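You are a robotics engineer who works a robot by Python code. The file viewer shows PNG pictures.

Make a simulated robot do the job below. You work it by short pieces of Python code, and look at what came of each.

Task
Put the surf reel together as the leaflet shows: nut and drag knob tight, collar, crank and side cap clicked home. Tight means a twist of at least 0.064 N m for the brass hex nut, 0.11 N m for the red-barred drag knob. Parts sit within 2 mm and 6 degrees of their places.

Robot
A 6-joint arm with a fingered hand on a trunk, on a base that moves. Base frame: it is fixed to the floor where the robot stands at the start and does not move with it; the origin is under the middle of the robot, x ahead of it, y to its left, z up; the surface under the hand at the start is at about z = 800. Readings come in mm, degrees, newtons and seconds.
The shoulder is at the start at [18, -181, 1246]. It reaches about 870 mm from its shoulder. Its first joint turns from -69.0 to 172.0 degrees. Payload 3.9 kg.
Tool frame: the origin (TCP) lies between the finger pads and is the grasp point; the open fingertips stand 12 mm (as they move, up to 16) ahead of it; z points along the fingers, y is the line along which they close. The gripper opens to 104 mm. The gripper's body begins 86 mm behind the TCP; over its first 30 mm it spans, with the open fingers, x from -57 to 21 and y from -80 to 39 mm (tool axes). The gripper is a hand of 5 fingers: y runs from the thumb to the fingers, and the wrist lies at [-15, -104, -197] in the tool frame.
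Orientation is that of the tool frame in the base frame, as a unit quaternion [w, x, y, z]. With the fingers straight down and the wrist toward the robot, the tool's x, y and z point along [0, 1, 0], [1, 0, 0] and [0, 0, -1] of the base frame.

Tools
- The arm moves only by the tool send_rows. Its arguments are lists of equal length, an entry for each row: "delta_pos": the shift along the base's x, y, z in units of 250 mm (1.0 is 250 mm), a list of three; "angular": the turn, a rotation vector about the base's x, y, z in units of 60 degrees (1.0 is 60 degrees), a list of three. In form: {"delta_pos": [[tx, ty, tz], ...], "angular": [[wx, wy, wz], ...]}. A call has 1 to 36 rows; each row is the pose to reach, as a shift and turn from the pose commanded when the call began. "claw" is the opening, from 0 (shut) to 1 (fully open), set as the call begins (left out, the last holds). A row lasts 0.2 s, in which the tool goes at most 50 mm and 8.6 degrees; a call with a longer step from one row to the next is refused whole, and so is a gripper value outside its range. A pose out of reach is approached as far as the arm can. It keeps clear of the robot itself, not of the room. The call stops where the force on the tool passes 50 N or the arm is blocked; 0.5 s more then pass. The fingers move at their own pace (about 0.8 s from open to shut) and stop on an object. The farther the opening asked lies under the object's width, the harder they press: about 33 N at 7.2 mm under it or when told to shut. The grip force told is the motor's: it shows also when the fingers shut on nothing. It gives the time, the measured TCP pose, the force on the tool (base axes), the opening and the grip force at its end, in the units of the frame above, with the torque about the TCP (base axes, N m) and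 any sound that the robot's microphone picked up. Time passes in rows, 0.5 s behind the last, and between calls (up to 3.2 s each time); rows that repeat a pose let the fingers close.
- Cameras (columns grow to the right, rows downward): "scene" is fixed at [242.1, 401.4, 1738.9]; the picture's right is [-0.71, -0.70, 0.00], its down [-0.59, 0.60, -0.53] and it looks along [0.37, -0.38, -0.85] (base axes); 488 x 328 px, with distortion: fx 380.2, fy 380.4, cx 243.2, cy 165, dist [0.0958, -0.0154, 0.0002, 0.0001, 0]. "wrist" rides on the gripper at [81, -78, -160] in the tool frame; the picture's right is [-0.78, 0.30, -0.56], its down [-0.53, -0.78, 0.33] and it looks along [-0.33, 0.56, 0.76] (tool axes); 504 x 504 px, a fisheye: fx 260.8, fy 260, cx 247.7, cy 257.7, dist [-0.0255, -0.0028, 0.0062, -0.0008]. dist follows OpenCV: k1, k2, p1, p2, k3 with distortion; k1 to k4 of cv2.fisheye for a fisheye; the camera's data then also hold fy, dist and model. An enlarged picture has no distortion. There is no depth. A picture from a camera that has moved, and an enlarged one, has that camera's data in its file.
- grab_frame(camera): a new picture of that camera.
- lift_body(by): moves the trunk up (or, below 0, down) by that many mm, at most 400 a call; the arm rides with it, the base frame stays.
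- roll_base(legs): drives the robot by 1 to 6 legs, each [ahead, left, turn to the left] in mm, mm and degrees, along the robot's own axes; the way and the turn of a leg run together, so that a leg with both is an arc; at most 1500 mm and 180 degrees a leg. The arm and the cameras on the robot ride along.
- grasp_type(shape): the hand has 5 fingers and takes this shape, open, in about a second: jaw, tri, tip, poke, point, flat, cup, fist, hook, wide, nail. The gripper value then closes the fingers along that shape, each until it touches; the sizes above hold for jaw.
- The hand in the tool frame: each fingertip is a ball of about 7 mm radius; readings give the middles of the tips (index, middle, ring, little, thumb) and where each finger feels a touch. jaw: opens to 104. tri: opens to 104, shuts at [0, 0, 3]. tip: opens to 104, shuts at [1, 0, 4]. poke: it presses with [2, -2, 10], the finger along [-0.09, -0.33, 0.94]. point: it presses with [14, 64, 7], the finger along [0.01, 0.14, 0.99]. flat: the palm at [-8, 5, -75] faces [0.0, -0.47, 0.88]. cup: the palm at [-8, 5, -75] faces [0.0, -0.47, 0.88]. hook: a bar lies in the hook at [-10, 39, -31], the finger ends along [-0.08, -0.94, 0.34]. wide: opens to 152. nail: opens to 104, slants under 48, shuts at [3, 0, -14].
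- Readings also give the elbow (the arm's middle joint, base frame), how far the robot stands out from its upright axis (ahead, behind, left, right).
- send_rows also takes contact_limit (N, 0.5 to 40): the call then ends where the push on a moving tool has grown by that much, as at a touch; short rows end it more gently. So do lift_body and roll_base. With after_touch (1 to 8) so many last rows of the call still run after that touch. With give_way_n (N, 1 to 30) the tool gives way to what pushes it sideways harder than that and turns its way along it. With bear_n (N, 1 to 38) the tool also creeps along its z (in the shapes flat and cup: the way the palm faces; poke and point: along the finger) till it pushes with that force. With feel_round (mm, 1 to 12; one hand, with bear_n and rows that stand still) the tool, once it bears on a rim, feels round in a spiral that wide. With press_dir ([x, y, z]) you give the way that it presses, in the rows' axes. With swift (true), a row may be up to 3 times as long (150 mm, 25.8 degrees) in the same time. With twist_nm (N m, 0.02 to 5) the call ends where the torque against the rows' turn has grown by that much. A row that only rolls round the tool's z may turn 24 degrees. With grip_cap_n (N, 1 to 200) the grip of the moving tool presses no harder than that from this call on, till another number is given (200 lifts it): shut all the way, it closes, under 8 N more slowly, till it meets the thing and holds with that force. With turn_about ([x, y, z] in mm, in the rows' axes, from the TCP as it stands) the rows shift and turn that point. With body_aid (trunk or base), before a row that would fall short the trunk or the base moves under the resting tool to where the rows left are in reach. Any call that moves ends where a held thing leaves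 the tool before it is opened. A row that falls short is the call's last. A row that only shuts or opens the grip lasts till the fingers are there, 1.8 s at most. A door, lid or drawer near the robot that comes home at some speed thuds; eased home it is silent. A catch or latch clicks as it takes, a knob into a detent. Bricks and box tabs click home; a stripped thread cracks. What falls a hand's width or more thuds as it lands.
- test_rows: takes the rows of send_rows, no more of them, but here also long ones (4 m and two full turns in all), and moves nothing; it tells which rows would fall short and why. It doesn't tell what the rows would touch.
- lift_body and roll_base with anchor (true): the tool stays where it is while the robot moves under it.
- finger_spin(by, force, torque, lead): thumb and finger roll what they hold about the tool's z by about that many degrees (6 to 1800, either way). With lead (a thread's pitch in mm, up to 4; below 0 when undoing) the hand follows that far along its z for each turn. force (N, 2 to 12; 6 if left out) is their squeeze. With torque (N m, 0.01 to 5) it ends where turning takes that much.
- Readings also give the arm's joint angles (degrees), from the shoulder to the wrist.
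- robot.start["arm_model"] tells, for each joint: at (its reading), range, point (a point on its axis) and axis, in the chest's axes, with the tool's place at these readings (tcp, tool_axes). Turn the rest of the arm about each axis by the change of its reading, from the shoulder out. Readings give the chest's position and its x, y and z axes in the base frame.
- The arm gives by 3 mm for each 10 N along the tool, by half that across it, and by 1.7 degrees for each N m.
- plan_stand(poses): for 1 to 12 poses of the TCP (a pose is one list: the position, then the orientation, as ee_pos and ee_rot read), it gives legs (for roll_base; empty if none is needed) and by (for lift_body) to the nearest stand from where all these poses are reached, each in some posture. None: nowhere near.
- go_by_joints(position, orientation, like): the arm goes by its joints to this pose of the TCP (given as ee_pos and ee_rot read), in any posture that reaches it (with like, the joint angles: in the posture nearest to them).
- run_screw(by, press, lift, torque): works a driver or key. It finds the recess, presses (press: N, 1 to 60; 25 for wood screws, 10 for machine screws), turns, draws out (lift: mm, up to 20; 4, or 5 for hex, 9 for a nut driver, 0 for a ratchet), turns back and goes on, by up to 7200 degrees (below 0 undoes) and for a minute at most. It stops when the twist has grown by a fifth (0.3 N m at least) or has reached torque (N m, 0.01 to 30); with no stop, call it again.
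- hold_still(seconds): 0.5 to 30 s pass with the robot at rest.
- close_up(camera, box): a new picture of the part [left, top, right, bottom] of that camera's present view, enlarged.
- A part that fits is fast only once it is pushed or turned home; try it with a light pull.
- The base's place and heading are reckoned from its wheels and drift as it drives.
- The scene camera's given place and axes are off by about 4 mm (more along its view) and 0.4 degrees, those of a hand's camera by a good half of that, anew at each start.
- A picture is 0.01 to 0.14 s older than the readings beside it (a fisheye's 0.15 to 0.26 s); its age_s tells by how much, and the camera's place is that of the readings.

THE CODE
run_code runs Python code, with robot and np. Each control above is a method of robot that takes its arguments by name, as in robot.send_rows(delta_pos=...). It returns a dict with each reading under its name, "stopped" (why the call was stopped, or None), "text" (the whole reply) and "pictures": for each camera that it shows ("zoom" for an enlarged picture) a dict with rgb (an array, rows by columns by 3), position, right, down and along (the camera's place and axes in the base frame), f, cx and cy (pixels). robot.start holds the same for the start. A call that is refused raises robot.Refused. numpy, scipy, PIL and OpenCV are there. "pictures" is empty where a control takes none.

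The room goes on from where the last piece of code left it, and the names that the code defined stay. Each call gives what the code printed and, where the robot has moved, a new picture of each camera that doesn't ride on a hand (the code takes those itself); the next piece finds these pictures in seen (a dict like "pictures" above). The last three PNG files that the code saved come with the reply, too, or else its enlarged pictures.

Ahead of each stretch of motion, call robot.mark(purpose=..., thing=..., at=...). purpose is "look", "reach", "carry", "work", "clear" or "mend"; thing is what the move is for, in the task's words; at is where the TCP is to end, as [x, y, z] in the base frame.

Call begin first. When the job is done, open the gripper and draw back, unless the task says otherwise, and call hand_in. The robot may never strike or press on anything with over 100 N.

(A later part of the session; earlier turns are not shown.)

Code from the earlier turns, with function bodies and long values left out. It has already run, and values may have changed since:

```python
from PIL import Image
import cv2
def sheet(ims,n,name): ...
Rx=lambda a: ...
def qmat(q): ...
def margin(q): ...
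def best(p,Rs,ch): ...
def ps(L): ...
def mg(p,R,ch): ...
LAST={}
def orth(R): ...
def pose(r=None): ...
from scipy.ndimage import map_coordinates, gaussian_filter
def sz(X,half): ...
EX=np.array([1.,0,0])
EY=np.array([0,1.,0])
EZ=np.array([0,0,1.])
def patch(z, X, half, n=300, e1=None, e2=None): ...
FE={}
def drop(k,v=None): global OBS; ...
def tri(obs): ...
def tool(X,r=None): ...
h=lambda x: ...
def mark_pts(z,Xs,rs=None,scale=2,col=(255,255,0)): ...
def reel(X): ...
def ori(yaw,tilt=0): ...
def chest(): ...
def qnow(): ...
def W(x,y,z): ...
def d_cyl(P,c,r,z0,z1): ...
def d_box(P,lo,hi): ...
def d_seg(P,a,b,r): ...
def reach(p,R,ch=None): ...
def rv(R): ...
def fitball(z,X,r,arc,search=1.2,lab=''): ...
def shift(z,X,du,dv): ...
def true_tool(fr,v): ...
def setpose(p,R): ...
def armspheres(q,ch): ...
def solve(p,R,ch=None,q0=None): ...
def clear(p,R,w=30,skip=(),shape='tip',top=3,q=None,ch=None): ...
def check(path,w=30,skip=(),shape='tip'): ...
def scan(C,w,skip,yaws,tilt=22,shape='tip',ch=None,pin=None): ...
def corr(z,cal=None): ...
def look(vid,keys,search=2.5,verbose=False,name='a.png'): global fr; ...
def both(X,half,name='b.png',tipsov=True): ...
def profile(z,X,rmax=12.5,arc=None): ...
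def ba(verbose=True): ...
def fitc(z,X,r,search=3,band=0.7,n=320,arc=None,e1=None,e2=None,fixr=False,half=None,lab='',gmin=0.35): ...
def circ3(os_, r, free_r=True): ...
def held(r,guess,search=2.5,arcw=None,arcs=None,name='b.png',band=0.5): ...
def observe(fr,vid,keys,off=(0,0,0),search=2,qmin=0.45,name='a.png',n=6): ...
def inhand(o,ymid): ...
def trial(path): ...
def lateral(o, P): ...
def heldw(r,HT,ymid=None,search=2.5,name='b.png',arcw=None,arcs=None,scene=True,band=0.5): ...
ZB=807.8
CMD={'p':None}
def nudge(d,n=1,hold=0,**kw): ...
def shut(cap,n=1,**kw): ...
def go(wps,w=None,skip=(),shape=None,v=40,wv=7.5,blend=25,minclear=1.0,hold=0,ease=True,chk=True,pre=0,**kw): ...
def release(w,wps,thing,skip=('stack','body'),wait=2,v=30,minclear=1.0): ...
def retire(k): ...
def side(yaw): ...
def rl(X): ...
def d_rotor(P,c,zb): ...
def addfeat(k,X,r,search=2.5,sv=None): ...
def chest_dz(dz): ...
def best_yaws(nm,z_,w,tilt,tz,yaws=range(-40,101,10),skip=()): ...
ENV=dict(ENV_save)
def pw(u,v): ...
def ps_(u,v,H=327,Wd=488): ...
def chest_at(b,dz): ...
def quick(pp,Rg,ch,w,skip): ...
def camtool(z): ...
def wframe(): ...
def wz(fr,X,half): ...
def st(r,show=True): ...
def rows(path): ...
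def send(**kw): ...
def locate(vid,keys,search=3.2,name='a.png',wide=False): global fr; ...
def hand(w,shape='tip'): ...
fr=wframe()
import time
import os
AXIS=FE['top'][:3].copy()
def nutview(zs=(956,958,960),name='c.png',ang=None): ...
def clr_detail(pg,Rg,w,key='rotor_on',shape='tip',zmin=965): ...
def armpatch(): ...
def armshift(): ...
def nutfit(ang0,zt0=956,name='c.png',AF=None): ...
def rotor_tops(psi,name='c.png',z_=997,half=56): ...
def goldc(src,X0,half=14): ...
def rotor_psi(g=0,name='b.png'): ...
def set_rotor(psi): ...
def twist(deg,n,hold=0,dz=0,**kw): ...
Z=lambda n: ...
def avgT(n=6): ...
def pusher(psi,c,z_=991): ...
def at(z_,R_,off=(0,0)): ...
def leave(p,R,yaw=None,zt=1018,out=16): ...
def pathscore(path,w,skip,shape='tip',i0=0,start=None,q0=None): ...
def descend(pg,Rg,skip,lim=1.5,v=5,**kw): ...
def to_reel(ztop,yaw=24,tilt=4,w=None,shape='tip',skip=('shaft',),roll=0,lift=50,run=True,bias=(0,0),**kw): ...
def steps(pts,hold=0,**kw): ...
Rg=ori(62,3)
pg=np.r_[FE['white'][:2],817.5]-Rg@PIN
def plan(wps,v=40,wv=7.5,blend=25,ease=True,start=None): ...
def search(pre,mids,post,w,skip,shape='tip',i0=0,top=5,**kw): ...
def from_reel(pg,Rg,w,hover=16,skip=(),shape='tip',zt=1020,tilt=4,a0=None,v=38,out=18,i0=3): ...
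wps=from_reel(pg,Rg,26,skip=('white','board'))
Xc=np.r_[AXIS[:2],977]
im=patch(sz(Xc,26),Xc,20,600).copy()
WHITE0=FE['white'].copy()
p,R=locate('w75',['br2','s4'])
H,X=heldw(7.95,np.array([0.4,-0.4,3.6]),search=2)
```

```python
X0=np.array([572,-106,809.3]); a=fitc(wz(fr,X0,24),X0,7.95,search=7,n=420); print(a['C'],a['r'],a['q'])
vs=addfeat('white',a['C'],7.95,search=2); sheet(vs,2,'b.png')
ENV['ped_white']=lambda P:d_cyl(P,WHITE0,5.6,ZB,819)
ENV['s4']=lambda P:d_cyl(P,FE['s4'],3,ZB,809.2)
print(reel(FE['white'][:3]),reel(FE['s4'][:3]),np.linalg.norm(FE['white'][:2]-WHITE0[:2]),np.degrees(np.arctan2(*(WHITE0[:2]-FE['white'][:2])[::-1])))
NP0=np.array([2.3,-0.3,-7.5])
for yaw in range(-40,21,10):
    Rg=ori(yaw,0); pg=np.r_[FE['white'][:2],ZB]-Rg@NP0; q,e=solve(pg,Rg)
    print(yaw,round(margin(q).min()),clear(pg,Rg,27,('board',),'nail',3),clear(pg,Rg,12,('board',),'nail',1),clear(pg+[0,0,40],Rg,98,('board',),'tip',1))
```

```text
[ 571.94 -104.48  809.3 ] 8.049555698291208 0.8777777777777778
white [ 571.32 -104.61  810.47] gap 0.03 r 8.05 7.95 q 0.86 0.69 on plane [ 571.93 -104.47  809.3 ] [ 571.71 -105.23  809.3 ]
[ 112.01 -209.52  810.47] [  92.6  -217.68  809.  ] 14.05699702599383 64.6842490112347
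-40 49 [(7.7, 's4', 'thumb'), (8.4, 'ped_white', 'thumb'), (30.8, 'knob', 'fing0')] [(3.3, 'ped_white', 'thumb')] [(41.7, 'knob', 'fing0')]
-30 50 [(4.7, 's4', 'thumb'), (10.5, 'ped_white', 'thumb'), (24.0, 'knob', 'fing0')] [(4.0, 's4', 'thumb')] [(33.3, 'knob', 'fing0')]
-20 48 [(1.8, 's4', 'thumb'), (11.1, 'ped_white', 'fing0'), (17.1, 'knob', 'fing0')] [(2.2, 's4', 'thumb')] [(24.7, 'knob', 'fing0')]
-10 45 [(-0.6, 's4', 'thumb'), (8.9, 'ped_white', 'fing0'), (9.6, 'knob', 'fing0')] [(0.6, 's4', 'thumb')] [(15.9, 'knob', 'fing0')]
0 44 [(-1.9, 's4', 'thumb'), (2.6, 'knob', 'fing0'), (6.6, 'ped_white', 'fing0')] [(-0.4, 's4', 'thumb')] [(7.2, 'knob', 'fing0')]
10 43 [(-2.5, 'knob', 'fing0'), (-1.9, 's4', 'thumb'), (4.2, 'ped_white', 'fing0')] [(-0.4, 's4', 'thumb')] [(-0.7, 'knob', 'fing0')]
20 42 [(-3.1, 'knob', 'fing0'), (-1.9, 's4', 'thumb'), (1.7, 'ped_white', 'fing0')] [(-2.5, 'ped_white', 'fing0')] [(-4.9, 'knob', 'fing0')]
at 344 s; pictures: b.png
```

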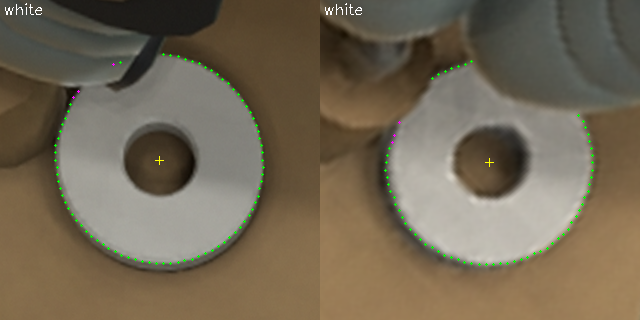

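```python
FE['white']=np.array([571.7,-104.6,809.7,8.0])
Rg=ori(-30,0); pg=np.r_[FE['white'][:2],ZB]-Rg@NP0
robot.mark(purpose='mend',thing='white washer',at=pg.round().tolist())
p,R=pose(); CMD['p']=p.copy()
r=go([(np.r_[pg[:2],838],Rg)],w=10,skip=('board',),hold=1,grip_cap_n=20)
p,R=pose(); r=st(robot.grasp_type(shape='nail'))
r=go([(np.r_[pg[:2],834],Rg)],w=27,skip=('board',),hold=4,shape='nail',minclear=0)
p,R=locate('w76',['br2','s4','white']); print('off',p-pg,LAST['fingertips']); both(FE['white'][:3],36)
```

```text
rows 17 clear [(6.0, 'ped_white', 'thumb', 0), (17.6, 'knob', 'fing0', 1), (17.6, 's4', 'thumb', 6), (30.3, 'ped_gear', 'fing0', 0)] jmargin 38.4 ikerr 0.1 dq 16
t 347.6 p [ 570.3 -107.7  839.8] z [-0.004, 0.007, -1.0] yaw -30.0 F [0.0, 0.2, 0.0] T [-0.02, 0.01, 0.02] w 8.9 gf 0.1  
   > joints allow a turn about the tool's z of: [100.0, -60.0]
   > stops so far: 1
   err [-0.51 -0.96  1.8 ] [0.4  0.23 0.  ]
t 348.5 p [ 570.4 -107.6  839.9] z [-0.003, 0.005, -1.0] yaw -30.1 F [0.1, 0.4, 0.7] T [-0.01, -0.03, 0.0] w 98.7 gf 0.1  
   > stops so far: 1
rows 5 clear [(27.2, 'ped_white', 'thumb', 0), (32.1, 'knob', 'fing0', 0), (33.4, 's4', 'thumb', 0), (57.6, 'ped_gear', 'thumb', 0)] jmargin 46.5 ikerr 0.1 dq 3
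t 350.0 p [ 571.6 -107.2  834.8] z [0.002, 0.001, -1.0] yaw -29.8 F [-0.3, -0.2, -0.1] T [-0.05, -0.01, 0.02] w 31.3 gf 1.4  
   > mean force: [0.27, -0.12, 0.11]
   > joints allow a turn about the tool's z of: [100.0, -200.0]
   > stops so far: 1
   err [ 0.79 -0.46  0.8 ] [ 0.06 -0.1   0.16]
br2(-1.2,-1.5 r12.25 q1.0) s4(-1.2,-1.5 r2.94 q0.3 REJ) white(-1.2,-2.0 r8.03 q0.8)
read [ 571.6 -107.2  834.8] cam [ 570.63 -108.16  835.41] cmd [ 571.22 -105.88  832.1 ] TRUE [ 571.84 -106.63  834.8 ] +- [0.12 0.15 0.32] rot mrad [0.34 0.23 1.14] maxres 0.11
off [ 1.03  0.11 34.5 ] [[2.9, 21.0, -14.0], [-8.9, -3.7, -46.8], [-25.4, -6.8, -55.2], [-36.1, -8.4, -62.3], [-0.6, -24.0, -15.1]]
at 350 s; pictures: scene, a.png, b.png
```

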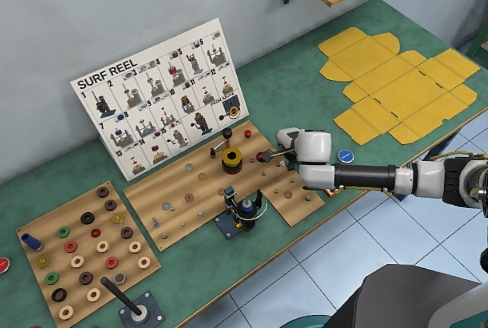

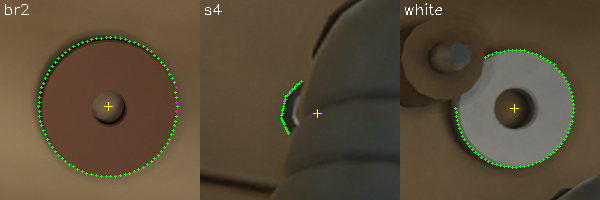

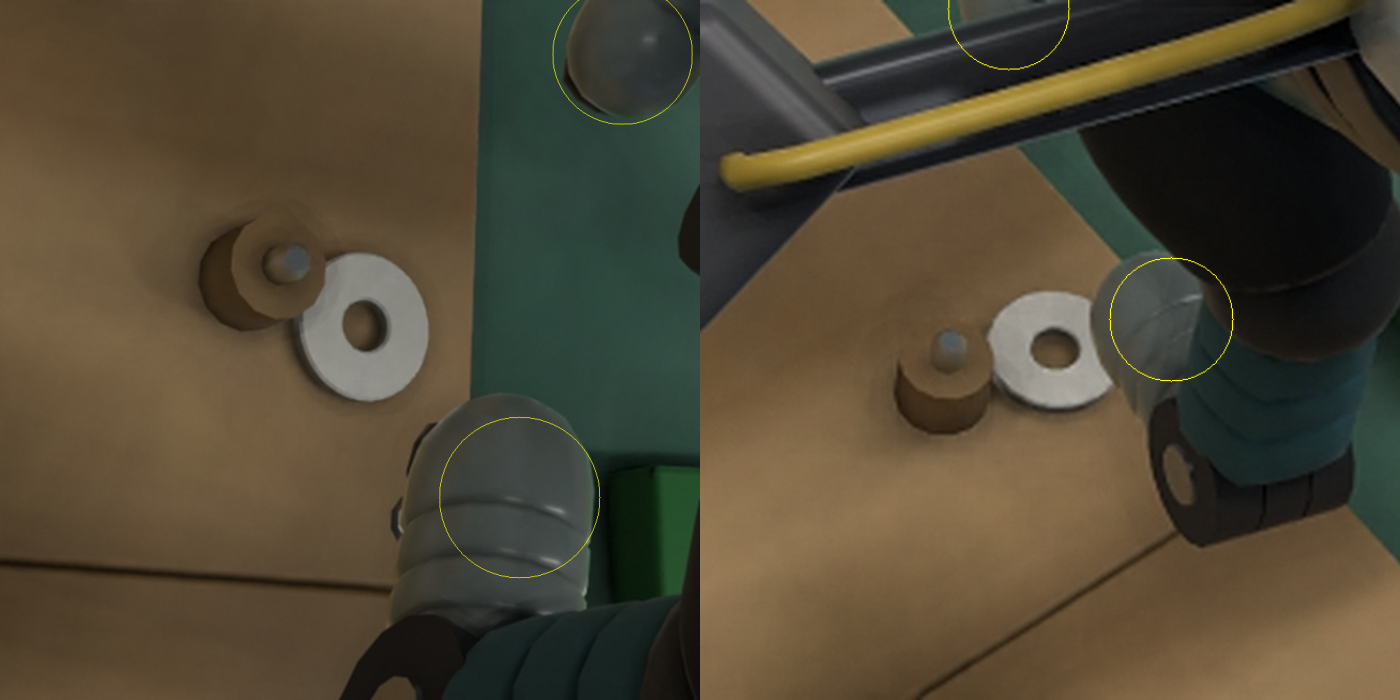

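```python
NP0=np.array([2.8,-0.5,-7.5]); pg=np.r_[FE['white'][:2],ZB]-Rg@NP0
p,R=pose()
r=go([(np.r_[pg[:2],p[2]-10],Rg,5),(pg+[0,0,4.5],Rg)],v=12,skip=('board',),hold=2,shape='nail')
p,R=locate('w77',['br2','white']); print('off',p-pg,'in hand',R.T@(FE['white'][:3]-p),LAST['fingertips']); both(FE['white'][:3],32)
```

```text
rows 6 clear [(7.7, 's4', 'thumb', 3), (12.0, 'ped_white', 'thumb', 3), (24.8, 'knob', 'fing0', 3), (51.2, 'ped_gear', 'thumb', 3)] jmargin 47.8 ikerr 0.1 dq 4
t 351.3 p [ 569.1 -107.2  804.7] z [-0.001, -0.005, -1.0] yaw -29.9 F [0.5, 0.3, 0.9] T [0.01, 0.03, -0.02] w 27.8 gf 0.1  
   > mean force: [0.19, 0.05, -0.2]
   > joints allow a turn about the tool's z of: [140.0, -160.0]
   > stops so far: 1
   err [-1.63  0.07 -0.1 ] [-0.31  0.08  0.1 ]
br2(-3.1,-0.9 r12.31 q0.8) white(-2.8,-1.9 r8.07 q0.8)
read [ 569.1 -107.2  804.7] cam [ 567.14 -107.89  804.85] cmd [ 570.11 -106.53  802.1 ] TRUE [ 570.1  -107.01  803.74] +- [0.11 0.15 0.29] rot mrad [0.32 0.46 1.57] maxres 0.17
off [-0.63  0.26  3.44] in hand [ 2.86  0.18 -5.98] [[2.9, 21.0, -14.0], [-8.9, -3.7, -46.8], [-25.4, -6.8, -55.2], [-36.1, -8.4, -62.3], [1.3, -21.6, -14.8]]
at 351 s; pictures: scene, a.png, b.png
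```

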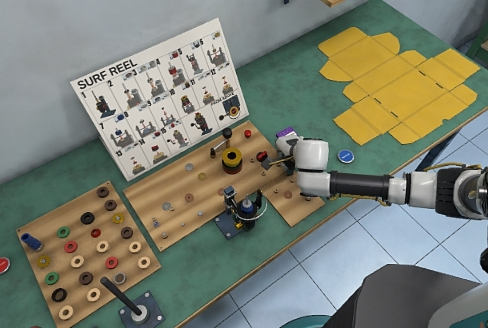

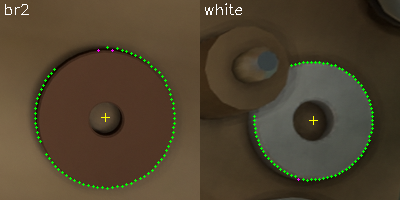

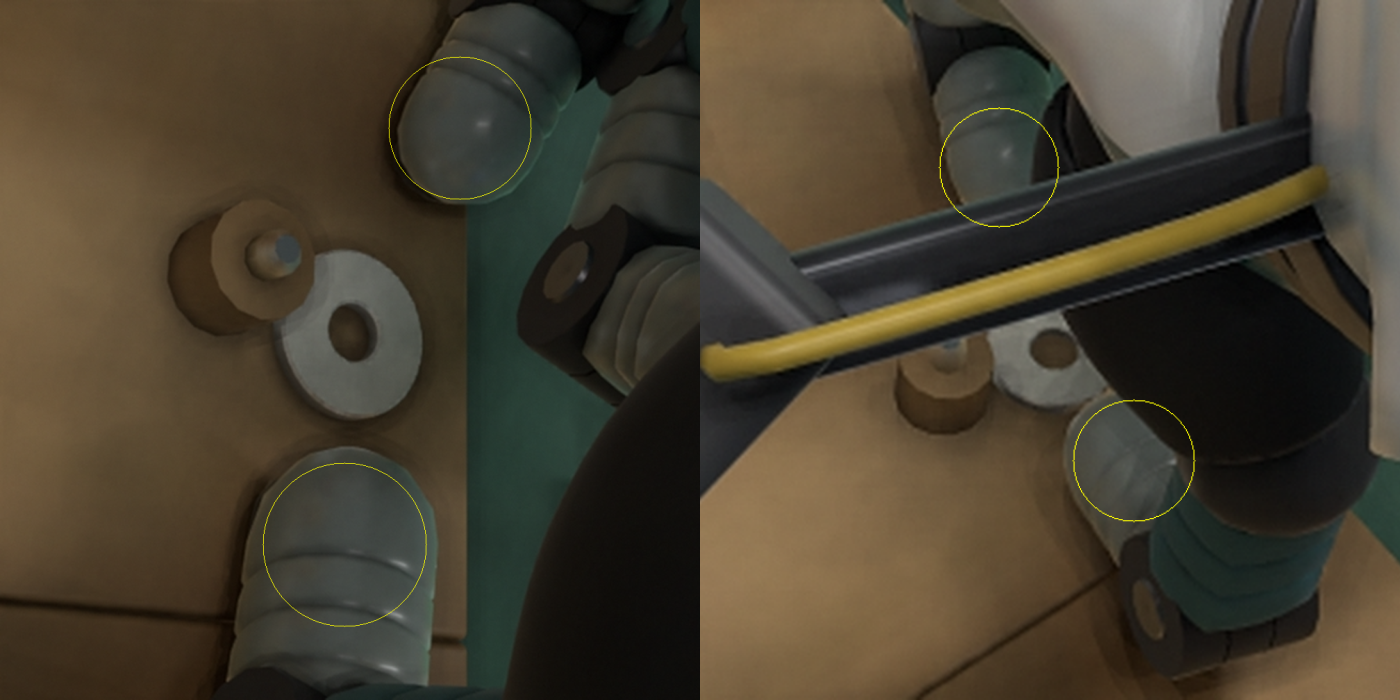

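```python
r=send(**Z(4),bear_n=3,press_dir=[0,0,-1]); print(LAST['fingertips'])
r=shut(5,n=5,bear_n=3,press_dir=[0,0,-1])
W0=FE['white'].copy()
p,R=locate('w78',['br2']); both(W0[:3],24)
```

```text
t 352.4 p [ 569.2 -107.7  799.6] z [-0.001, -0.005, -1.0] yaw -29.9 F [-0.3, -1.5, 4.5] T [0.01, -0.04, 0.0] w 28.2 gf 0.1  
   > mean force: [0.04, -0.26, 1.49]
   > touch: [[5.9, 17.0, -7.0], -, -, -, [1.8, -20.6, -7.3]]
   > joints allow a turn about the tool's z of: [140.0, -160.0]
   > stops so far: 1
[[2.9, 21.0, -14.0], [-8.9, -3.7, -46.8], [-25.4, -6.8, -55.2], [-36.1, -8.4, -62.3], [1.3, -21.6, -14.8]]
t 353.9 p [ 569.7 -108.   799.9] z [0.0, -0.004, -1.0] yaw -29.9 F [0.2, -0.6, 3.2] T [0.02, -0.03, 0.01] w 12.0 gf 5.1  
   > mean force: [0.69, -0.8, 3.18]
   > touch: [[5.6, 9.2, -7.3], -, -, -, [0.2, -14.1, -7.6]]
   > joints allow a turn about the tool's z of: [140.0, -160.0]
   > stops so far: 1
tips [4.6, 5.8, -14.6] [2.7, -20.1, -15.5]
br2(-1.3,0.6 r12.33 q1.0)
read [ 569.7 -108.   799.9] cam [ 569.63 -106.28  801.71] cmd [ 569.7 -108.   799.9] TRUE [ 570.45 -107.23  800.51] +- [0.31 0.26 0.81] rot mrad [-0.07 -0.05 -0.19] maxres 0.02
at 354 s; pictures: scene, a.png, b.png
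```

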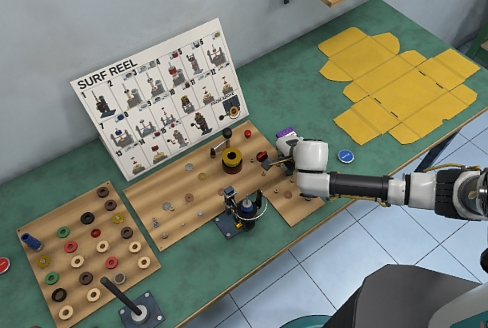

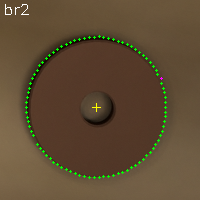

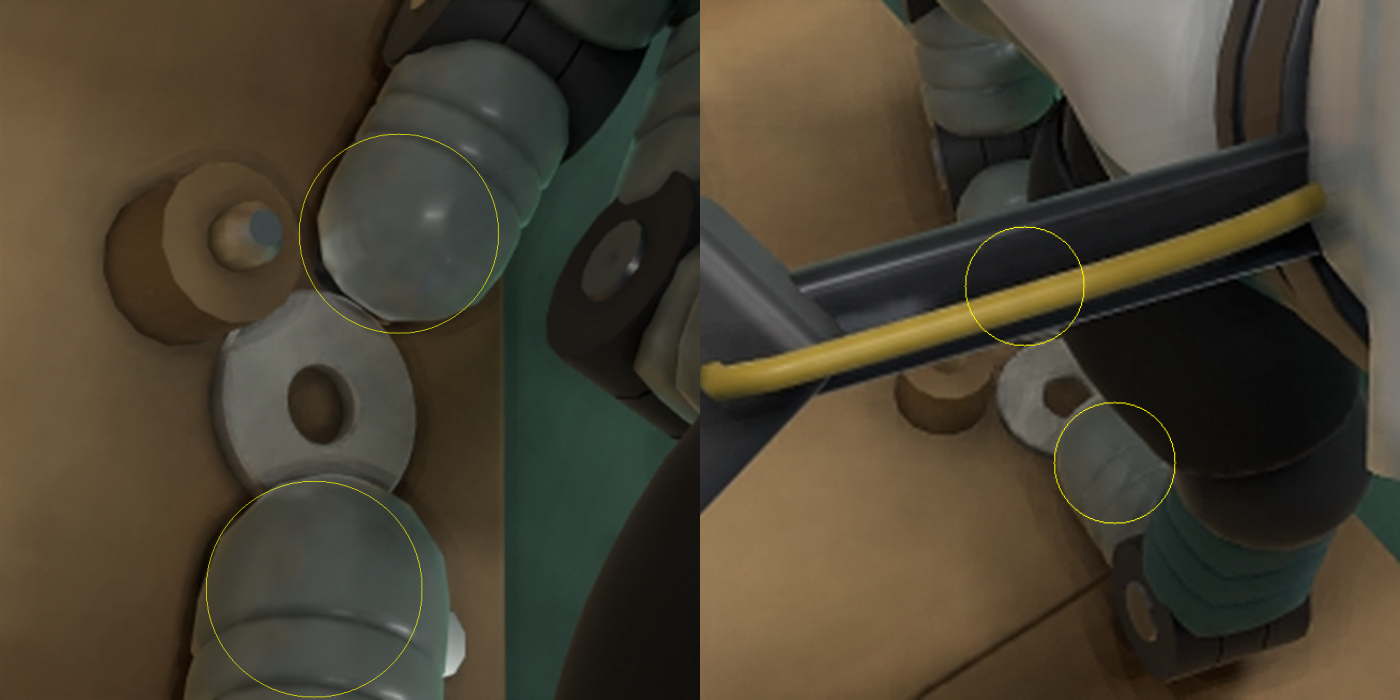

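```python
robot.mark(purpose='carry',thing='white washer',at=np.r_[AXIS[:2],1018].round().tolist())
r=steps([[0,0,4],[0,0,12],[0,0,20]],hold=2)
p,R=locate('w79',['br2']); print(LAST['fingertips'])
ym=(LAST['fingertips'][0][1]+LAST['fingertips'][4][1])/2+0.5
X=p+R@np.array([3,ym,-9.5]); both(X,24)
```

```text
t 355.4 p [ 569.  -105.9  819.6] z [-0.001, -0.005, -1.0] yaw -29.9 F [-0.3, 0.2, 0.0] T [0.0, -0.02, 0.01] w 9.7 gf 3.2  
   > mean force: [-0.11, 0.08, -0.05]
   > touch: [[0.8, 2.3, -8.9], -, -, -, [1.2, -13.0, -6.3]]
   > joints allow a turn about the tool's z of: [130.0, -200.0]
   > stops so far: 1
br2(-1.9,-0.1 r12.28 q1.0)
read [ 569.  -105.9  819.6] cam [ 567.75 -105.99  821.06] cmd [ 569.7 -108.   819.9] TRUE [ 569.35 -106.18  820.11] +- [0.28 0.25 0.79] rot mrad [-0.07 -0.1  -0.16] maxres 0.02
[[4.0, 7.1, -14.2], [-8.1, -2.7, -54.7], [-24.9, -4.8, -62.8], [-36.0, -5.3, -68.0], [2.2, -18.0, -15.0]]
at 355 s; pictures: scene, a.png, b.png
```

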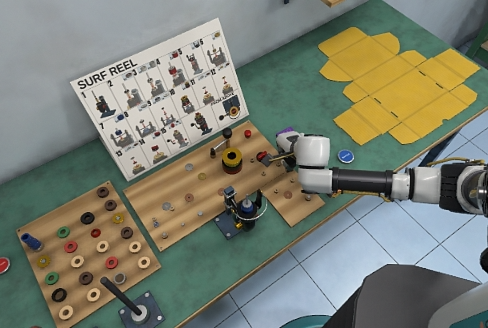

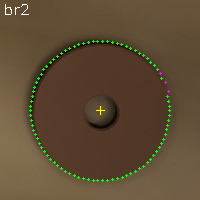

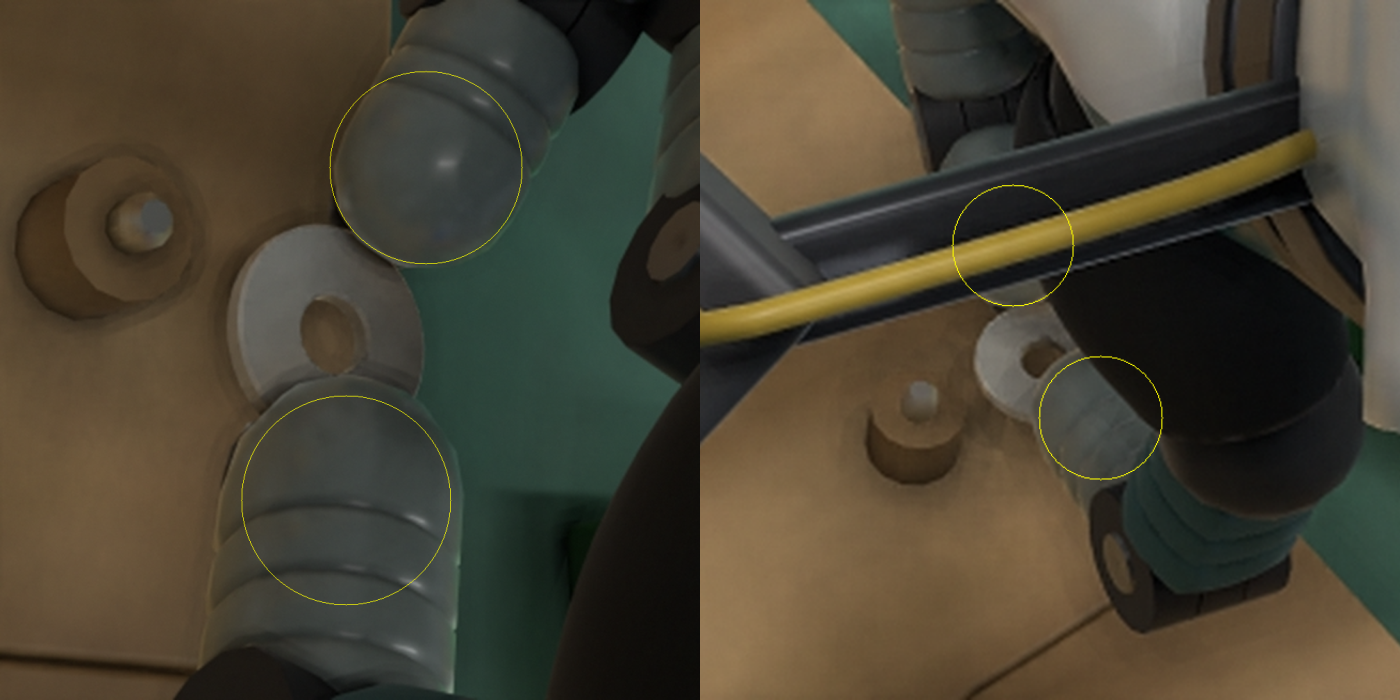

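```python
from scipy.optimize import minimize
def occl(O,P,p,R,extra=()):
    # True where the ray O->P passes a fingertip capsule
    ft=np.array(LAST['fingertips']); bad=np.zeros(len(P),bool); D=P-O; L_=np.linalg.norm(D,axis=1); D=D/L_[:,None]
    nail=LAST['shape']=='nail' and LAST['gripper_width']<50
    B=[]
    for t in np.linspace(0,1,4):
        B.append((ft[0]+t*(np.array([0,14,-7]) if nail else np.array([0,9,-13])),7.3)); B.append((ft[4]+t*(np.array([0,-24,-6]) if nail else np.array([0,-12,-20])),8.3))
    for c,r_ in B:
        c=p+R@c; t=np.clip((c-O)@D.T,0,L_); bad|=np.linalg.norm(O+D*t[:,None]-c,axis=1)<r_
    return bad
def ringfit(X,ro,ri,th,n0=None,use=('w','s'),spread=(1.5,1.5,1.5,8),prior=None,name='b.png',starts=14,fingers=True,fixn=False,srcs=None):
    X=np.array(X,float); n0=EZ.copy() if n0 is None else np.array(n0,float); u0=np.cross(n0,EY if abs(n0[1])<0.9 else EZ); u0/=np.linalg.norm(u0); v0=np.cross(n0,u0)
    p,R=pose(); V_=[]; half=ro+th+6
    for s_ in (srcs or [wz(fr,X,half+3) if k=='w' else sz(X,half+3) for k in use]):
        O=corr(s_)['position']; d=(X-O)/np.linalg.norm(X-O); e1=np.cross(d,EX); e1/=np.linalg.norm(e1); e2=np.cross(d,e1); n=520; sc=n/2/half
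        im=patch(s_,X,half,n,e1,e2); f=np.sqrt(im.astype(np.float32)+8); G=[]
        for sg in (0.45,0.2,0.09):
            G.append((np.stack([gaussian_filter(f[...,k],sg*sc,order=(0,1)) for k in range(3)],-1)*sg*sc,np.stack([gaussian_filter(f[...,k],sg*sc,order=(1,0)) for k in range(3)],-1)*sg*sc))
        V_.append((im,G,O,d,e1,e2,n,sc))
    t=np.radians(np.arange(0,360,6.))
    def geom(x):
        nn=n0+np.tan(np.radians(x[3]))*u0+np.tan(np.radians(x[4]))*v0; nn/=np.linalg.norm(nn); a=np.cross(v0,nn); a/=np.linalg.norm(a); b=np.cross(nn,a)
        return X+x[:3],nn,np.cos(t)[:,None]*a+np.sin(t)[:,None]*b,-np.sin(t)[:,None]*a+np.cos(t)[:,None]*b
    def pj(P,v):
        im,G,O,d,e1,e2,n,sc=v; Q=O+(P-O)*(((X-O)@d)/((P-O)@d))[:,None]-X; return np.c_[Q@e1,Q@e2]*sc+(n-1)/2
    C0,nn0,rad0,_=geom(np.zeros(5)); masks=[]
    for v in V_:
        face=(rad0@(v[2]-C0))/np.linalg.norm(v[2]-C0); ms=[]
        for r_,dz,m in ((ro,0,face>-9),(ro,th,face>0.12),(ri,0,face>-9),(ri,th,face<-0.2)):
            if r_<=0 or (dz>0 and r_==ri and th*1.2>ri*2): m=m&False
            ms.append(m&~(occl(v[2],C0+rad0*r_-nn0*dz,p,R) if fingers else False))
        masks.append(ms)
    def pts(x,vi):
        C,nn,rad,tan=geom(x); v=V_[vi]; P=[];T=[];Wt=[]
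        for (r_,dz,wt),m in zip(((ro,0,1),(ro,th,0.8),(ri,0,1),(ri,th,0.6)),masks[vi]):
            P.append((C+rad*r_-nn*dz)[m]); T.append(tan[m]); Wt.append(np.full(m.sum(),wt*(1 if r_==ro else 0.7)))
        P=np.vstack(P); uv=pj(P,v); tt=pj(P+0.1*np.vstack(T),v)-uv; tt/=np.linalg.norm(tt,axis=1)[:,None]; return uv,np.c_[tt[:,1],-tt[:,0]],np.concatenate(Wt)
    def cost(x,lv):
        s=0
        for vi,v in enumerate(V_):
            uv,nr,wt=pts(x,vi); gx,gy=v[1][lv]; uv=np.clip(uv,0,v[6]-1.001); i=uv.astype(int); f=uv-i
            def bl(g): return (g[i[:,1],i[:,0]]*(1-f[:,:1])+g[i[:,1],i[:,0]+1]*f[:,:1])*(1-f[:,1:])+(g[i[:,1]+1,i[:,0]]*(1-f[:,:1])+g[i[:,1]+1,i[:,0]+1]*f[:,:1])*f[:,1:]
            GX,GY=bl(gx),bl(gy); gn=np.linalg.norm(GX*nr[:,:1]+GY*nr[:,1:],axis=1); gt=np.linalg.norm(-GX*nr[:,1:]+GY*nr[:,:1],axis=1)
            s+=(wt*np.sqrt(np.maximum(gn-gt,0)+0.01)).sum()
        return -s+(prior(X+x[:3]) if prior else 0)+(x[3]**2+x[4]**2)*(1 if fixn else 0.002)
    rng=np.random.default_rng(0); sp=np.array([spread[0],spread[1],spread[2],spread[3],spread[3]]); res=[]
    def nm(x,lv,k): return minimize(cost,x,args=(lv,),method='Nelder-Mead',options=dict(initial_simplex=np.vstack([x,x+np.diag([.6,.6,.9,5,5])*k]),xatol=0.02,fatol=0.01,maxfev=350))
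    cand=sorted([(cost(x,0),i,x) for i,x in enumerate([np.zeros(5)]+[rng.normal(size=5)*sp for i in range(500)])],key=lambda c:c[0])[:starts]
    for c,i,x in cand:
        x=nm(x,0,1).x; s=nm(x,1,0.5); res.append((s.fun,i,s.x))
    res.sort(key=lambda c:c[0]); res=[nm(c[2],2,0.2) for c in res[:4]]; s=min(res,key=lambda s:s.fun); C,nn,_,_=geom(s.x); ims=[]
    for vi,v in enumerate(V_):
        im=v[0].copy(); im=(255*(im/255.)**0.7).astype(np.uint8)
        for u_ in pts(s.x,vi)[0]: cv2.circle(im,tuple(np.round(u_).astype(int)),1,(0,255,0),-1)
        ims.append(im)
    if name: sheet(ims,len(ims),name)
    print('ring',C.round(2),'OFF',(C-AXIS).round(2),'tilt base',np.degrees(nn[:2]).round(1),'in hand',(R.T@(C-p)).round(2),'tilt tool',np.degrees((R.T@nn)[:2]).round(1),'score',round(-s.fun,1))
    return C,nn
t0=time.time(); C,nn=ringfit(X,8.0,2.78,1.6); print(time.time()-t0)
```

```text
ring [ 566.85 -100.38  828.4 ] OFF [  67.78 -222.04 -191.05] tilt base [ 1.7 -0.8] in hand [ 3.73 -5.06 -8.32] tilt tool [-0.2  1.8] score 117.3
6.945051431655884
at 355 s; pictures: b.png
```

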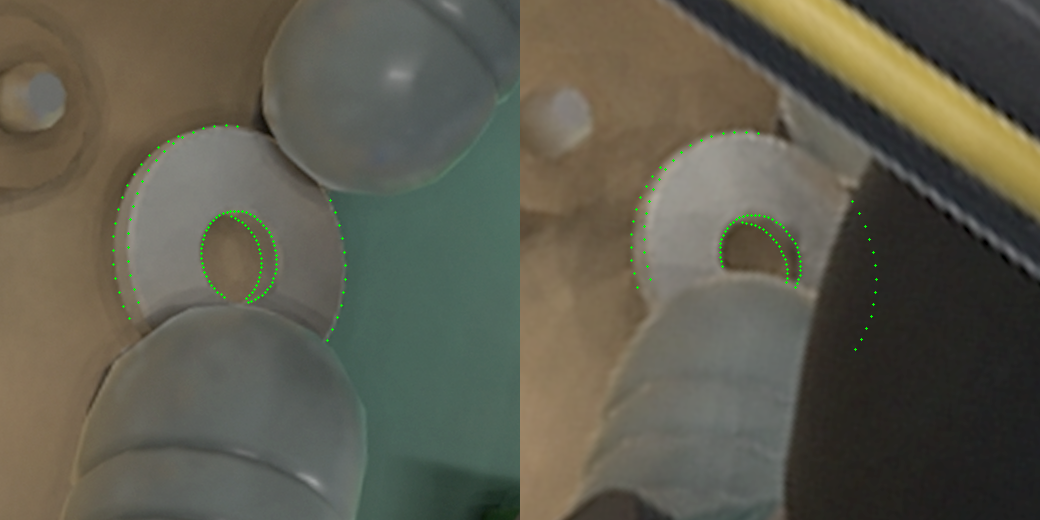

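```python
HT=np.array([3.7,-4.5,-8.3]); FE.pop('white'); MAP=['s3','br2','s4','steel2','br3']
def to_reel(ztop,yaw=24,tilt=4,w=None,shape='tip',skip=('shaft',),roll=0,lift=50,bias=(0,0),zs=(975,1000,1018),near=30,v=38):
    p,R=pose(); w=w or LAST['gripper_width']; Rg=ori(yaw,tilt)@Rx(roll); ph=at(ztop,Rg,bias)
    y0=np.degrees(np.arctan2(R[1,1],R[0,1])); az0=np.degrees(np.arctan2(*(p-ph)[1::-1]))
    pre=[(p+[0,0,lift],None,25)]; mids=[]
    for az in ((az0,az0+20,az0+40) if az0<-45 else (az0,)):
     u=np.array([np.cos(np.radians(az)),np.sin(np.radians(az))])
     for d1 in (70,95):
      for z1 in zs:
        for yw in (yaw-12,yaw,(yaw+y0)/2):
            mids.append([(np.r_[ph[:2]+u*d1,z1],ori(yw,tilt)@Rx(roll),30),(np.r_[ph[:2]+u*near,ph[2]+3],Rg,14)])
    m=search(pre,mids,[(ph,Rg)],w,skip,shape,i0=1,top=2,v=v)
    wps=pre+m+[(ph,Rg)]
    print('held height by distance',[(round(np.linalg.norm((p_+R_@HT)[:2]-AXIS[:2])),round((p_+R_@HT)[2])) for p_,R_ in plan(wps,v=v)][-7:])
    return wps
wps=to_reel(1027.5,yaw=15,tilt=0,shape='nail',skip=(),zs=(975,995,1010))
check(plan(wps,v=38),10,(),'nail')
```

```text
205 {'n': 12, 'dq': 9, 'tot': 104, 'err': np.float64(0.1), 'mm': np.float64(9.2), 'cl': (7.6, 'shaft', 'thumb', 11)} [([546.0, 63.0, 975.0], 3), ([522.0, 95.0, 1022.0], 15)]
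206 {'n': 12, 'dq': 9, 'tot': 105, 'err': np.float64(0.1), 'mm': np.float64(9.2), 'cl': (7.6, 'shaft', 'thumb', 11)} [([546.0, 63.0, 995.0], 3), ([522.0, 95.0, 1022.0], 15)]
held height by distance [(118, 951), (88, 971), (61, 994), (41, 1018), (22, 1029), (7, 1028), (0, 1028)]
rows 12 clear [(7.6, 'shaft', 'thumb', 11), (12.8, 'rotor_on', 'thumb', 7), (17.3, 'ped_white', 'fing0', 0), (24.8, 'board', 'fing0', 0)] jmargin 9.2 ikerr 0.1 dq 9
at 355 s; pictures: none, as the robot has not moved
```

```python
r=go(wps,hold=3,shape='nail',v=38)
p,R=locate('w80',MAP); print(LAST['fingertips'])
ym=(LAST['fingertips'][0][1]+LAST['fingertips'][4][1])/2+0.4
C,nn=ringfit(p+R@np.array([3.7,ym,-8.3]),8.0,2.78,1.6)
```

```text
rows 15 clear [(7.6, 'shaft', 'thumb', 11), (12.8, 'rotor_on', 'thumb', 7), (17.2, 'ped_white', 'fing0', 0), (24.8, 'board', 'fing0', 0)] jmargin 9.2 ikerr 0.1 dq 9
t 358.7 p [ 504.6  117.  1019.3] z [-0.005, 0.004, -1.0] yaw 14.7 F [-0.4, 0.5, 0.4] T [-0.02, 0.02, -0.01] w 9.6 gf 3.4  
   > mean force: [-0.2, 0.04, -0.41]
   > touch: [[2.0, 2.0, -8.2], -, -, -, [1.4, -12.0, -8.4]]
   > joints allow a turn about the tool's z of: [10.0, -110.0]
   > stops so far: 1
   err [ 0.23 -2.25  0.1 ] [ 0.21  0.27 -0.3 ]
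s3(-0.1,1.3 r2.91 q1.0) br2(-0.6,0.7 r12.37 q0.9) s4(-0.7,0.4 r2.45 q0.9) steel2(0.3,1.0 r11.96 q0.8) br3(0.0,0.9 r12.05 q0.9)
read [ 504.6  117.  1019.3] cam [ 503.46  117.65 1021.38] cmd [ 504.72  117.43 1018.99] TRUE [ 504.24  116.73 1020.54] +- [0.32 0.37 0.23] rot mrad [-0.64  0.37  0.84] maxres 0.1
[[4.0, 7.1, -14.2], [-8.2, -2.9, -54.1], [-25.3, -6.3, -61.7], [-37.2, -7.6, -67.4], [2.2, -18.0, -15.0]]
ring [ 498.48  118.93 1027.91] OFF [-0.59 -2.73  8.46] tilt base [-4.6  6.1] in hand [ 3.62 -5.03 -7.35] tilt tool [ 7.3 -3. ] score 111.0
at 359 s; pictures: scene, a.png, b.png
```

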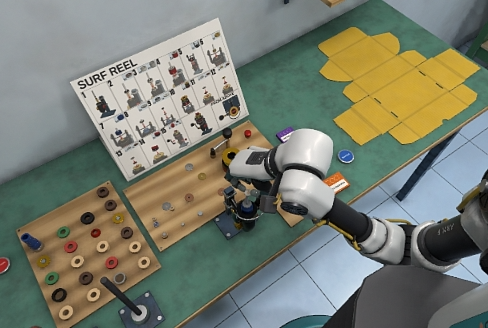

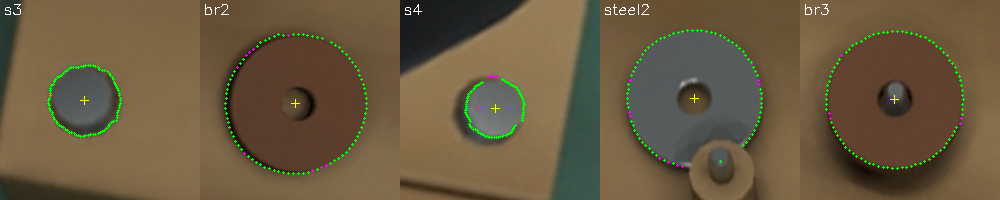

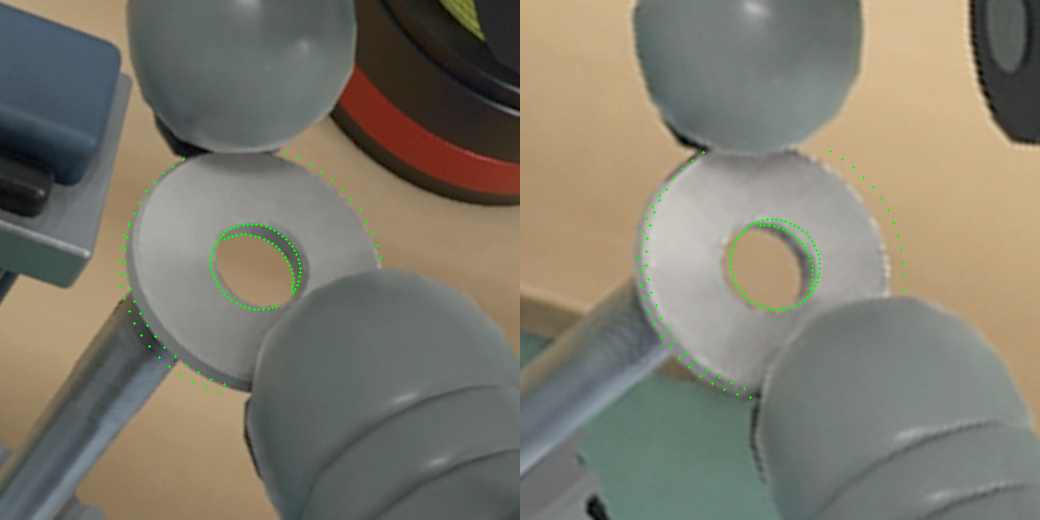

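```python
def ring2(HT,ro,ri,th,name='b.png',sw=3.0):
    p,R=pose(); ft=LAST['fingertips']; H0=np.array(HT,float)
    pr=lambda C:((R.T@(C-p))[2]-H0[2])**2*sw
    Cw,nw=ringfit(p+R@H0,ro,ri,th,use=('w',),prior=pr,name='c.png',starts=8); a=np.array(Image.open('c.png'))
    Cs,ns=ringfit(Cw,ro,ri,th,n0=nw,use=('s',),prior=lambda C:(C[2]-Cw[2])**2*40,spread=(1,1,0.1,0.1),fixn=True,name='c.png',starts=5); b=np.array(Image.open('c.png'))
    Image.fromarray(np.hstack([a,b])).save(name); os.remove('c.png')
    off=(Cw+Cs)/2-AXIS; print('MEAN OFF',off.round(2)); return R.T@(Cw-p),off,nw
H,off,nn=ring2([3.7,-5,-8.3],8.0,2.78,1.6)
```

```text
ring [ 498.19  118.96 1028.78] OFF [-0.88 -2.7   9.32] tilt base [0.8 0. ] in hand [ 3.72 -5.31 -8.21] tilt tool [0.1 0.6] score 77.8
ring [ 498.03  119.8  1028.78] OFF [-1.03 -1.85  9.32] tilt base [1.  0.2] in hand [ 4.58 -5.25 -8.2 ] tilt tool [0.2 0.9] score 71.4
MEAN OFF [-0.96 -2.28  9.32]
at 359 s; pictures: b.png
```

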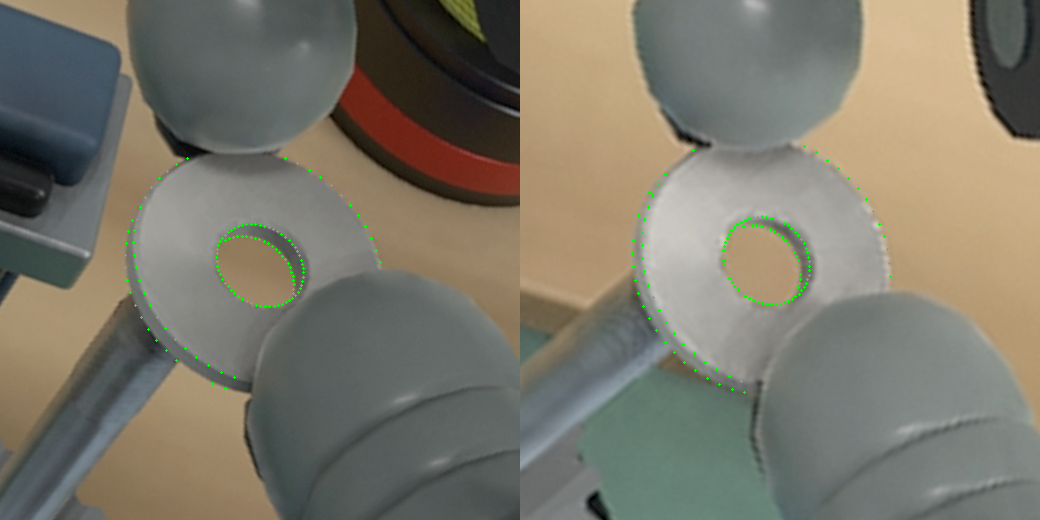

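```python
HT=np.array([3.72,-5.25,-8.25])
r=steps([[0.85,2.0,-3],[0.85,2.0,-5.8]],hold=3)
p,R=locate('w81',MAP); H,off,nn=ring2(HT,8.0,2.78,1.6)
```

```text
t 359.9 p [ 504.8  119.3 1013.2] z [-0.005, 0.004, -1.0] yaw 14.5 F [-0.1, 0.7, -0.1] T [0.01, 0.01, 0.0] w 9.6 gf 3.6  
   > mean force: [0.02, 0.11, 0.27]
   > touch: [[2.3, 1.9, -7.8], -, -, -, [1.2, -11.9, -7.1]]
   > joints allow a turn about the tool's z of: [10.0, -110.0]
   > stops so far: 1
s3(-0.7,-2.6 r2.89 q1.0) br2(-0.7,-2.9 r12.08 q0.8) s4(-0.9,-2.8 r2.45 q0.9) steel2(-0.6,-2.6 r11.92 q0.7) br3(-0.7,-2.4 r12.00 q1.0)
read [ 504.8  119.3 1013.2] cam [ 504.68  119.36 1014.06] cmd [ 505.57  119.43 1013.19] TRUE [ 505.34  121.44 1013.76] +- [0.32 0.41 0.23] rot mrad [ 1.53 -0.71  0.85] maxres 0.14
ring [ 499.34  123.63 1021.9 ] OFF [0.27 1.98 2.44] tilt base [0.8 0.3] in hand [ 3.68 -5.27 -8.11] tilt tool [0.4 0.7] score 89.5
ring [ 499.19  122.97 1021.9 ] OFF [0.12 1.31 2.44] tilt base [0.9 0.7] in hand [ 3.07 -5.58 -8.11] tilt tool [0.7 0.9] score 92.7
MEAN OFF [0.2  1.64 2.44]
at 360 s; pictures: scene, a.png, b.png
```

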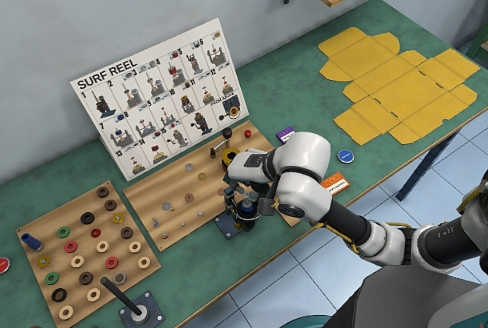

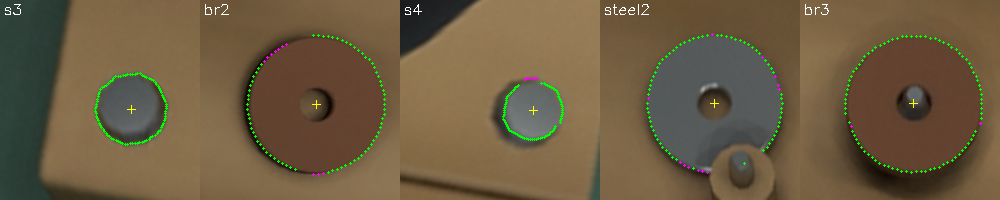

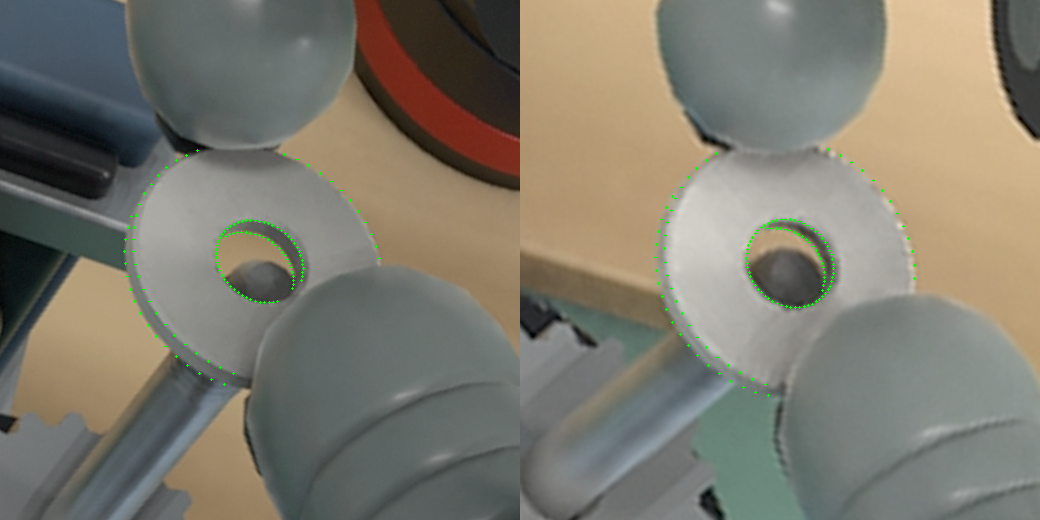

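```python
r=st(robot.hold_still(seconds=1.0))
p,R=locate('w82',MAP); H,off,nn=ring2(HT,8.0,2.78,1.6)
```

```text
t 360.9 p [ 504.7  119.3 1013.3] z [-0.005, 0.004, -1.0] yaw 14.5 F [-0.3, -0.1, 0.1] T [0.04, -0.02, 0.02] w 9.6 gf 2.9  
   > mean force: [0.17, -0.14, 0.28]
   > touch: [[2.0, 2.4, -7.6], -, -, -, [1.0, -12.5, -8.1]]
   > stops so far: 1
s3(-0.4,-1.9 r2.89 q1.0) br2(-0.7,-2.0 r12.38 q0.9) s4(-0.8,-2.4 r2.44 q0.9) steel2(-0.3,-2.0 r11.93 q0.7) br3(-0.4,-1.9 r12.02 q0.9)
read [ 504.7  119.3 1013.3] cam [ 504.59  119.35 1014.06] cmd [ 505.57  119.43 1013.19] TRUE [ 505.19  120.7  1013.7 ] +- [0.31 0.4  0.23] rot mrad [ 1.6  -0.29  1.42] maxres 0.08
ring [ 499.24  122.87 1021.77] OFF [0.17 1.21 2.32] tilt base [1.1 0.7] in hand [ 3.64 -5.23 -8.04] tilt tool [0.7 1. ] score 89.8
ring [ 499.17  122.75 1021.77] OFF [0.1  1.09 2.32] tilt base [1.1 0.8] in hand [ 3.54 -5.33 -8.04] tilt tool [0.7 1.1] score 93.1
MEAN OFF [0.14 1.15 2.32]
at 361 s; pictures: scene, a.png, b.png
```

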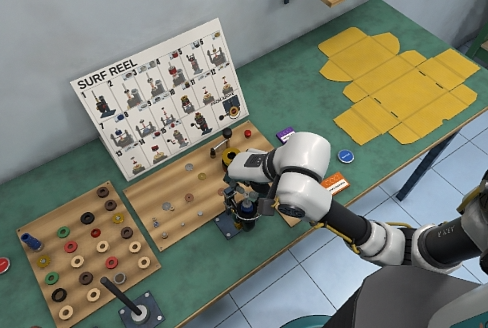

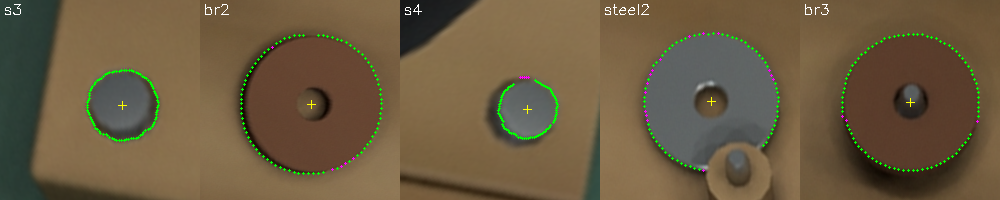

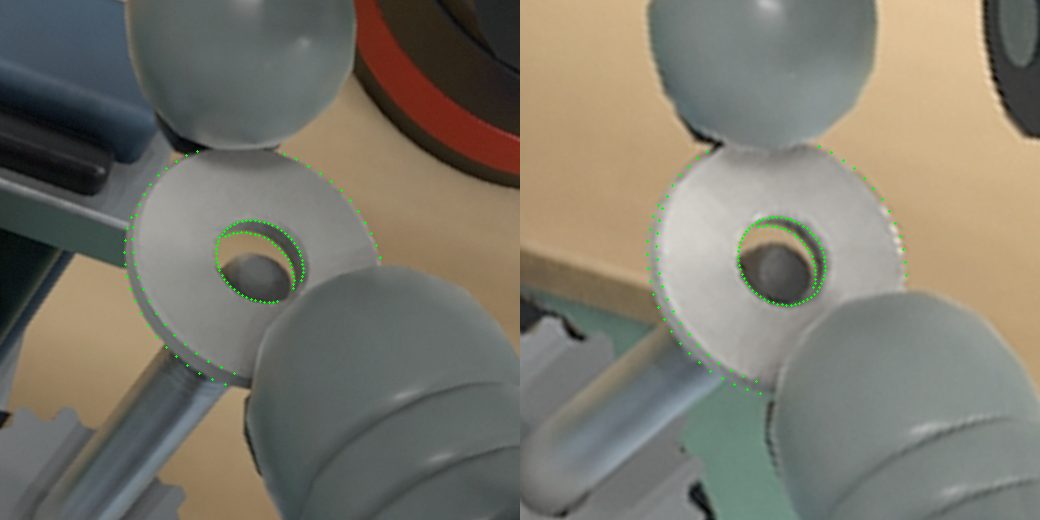

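```python
d=np.array([-0.1,-1.05,0])
r=steps([d*0.4,d*0.8,d,d+[0,0,-0.5],d+[0,0,-1.5],d+[0,0,-3],d+[0,0,-5],d+[0,0,-8],d+[0,0,-12]],hold=2,contact_limit=1.6)
p,R=locate('w83',MAP); X=p+R@HT; print(X-AXIS,LAST['fingertips']); both(X,22)
```

```text
t 363.3 p [ 507.   117.8 1001.3] z [-0.005, 0.004, -1.0] yaw 14.5 F [0.2, 0.9, -0.7] T [0.03, 0.01, 0.05] w 9.8 gf 3.2  
   > mean force: [-0.27, -0.73, 0.25]
   > touch: [[2.4, 2.9, -7.9], -, -, -, [2.2, -13.0, -8.3]]
   > joints allow a turn about the tool's z of: [0.0, -110.0]
   > stops so far: 1
s3(-1.4,0.4 r2.90 q1.0) br2(-2.2,0.7 r12.30 q0.9) s4(-2.5,0.8 r2.42 q0.9) steel2(-1.5,0.2 r11.94 q0.7) br3(-1.8,0.2 r12.00 q0.9)
read [ 507.   117.8 1001.3] cam [ 503.84  119.54 1002.41] cmd [ 505.47  118.38 1001.19] TRUE [ 505.68  119.15 1002.44] +- [0.31 0.37 0.22] rot mrad [-0.97 -0.08  1.86] maxres 0.11
[ 0.62 -0.29 -8.73] [[4.0, 7.1, -14.2], [-8.2, -2.9, -54.1], [-25.3, -6.3, -61.7], [-37.2, -7.6, -67.4], [2.2, -18.0, -15.0]]
at 363 s; pictures: scene, a.png, b.png
```

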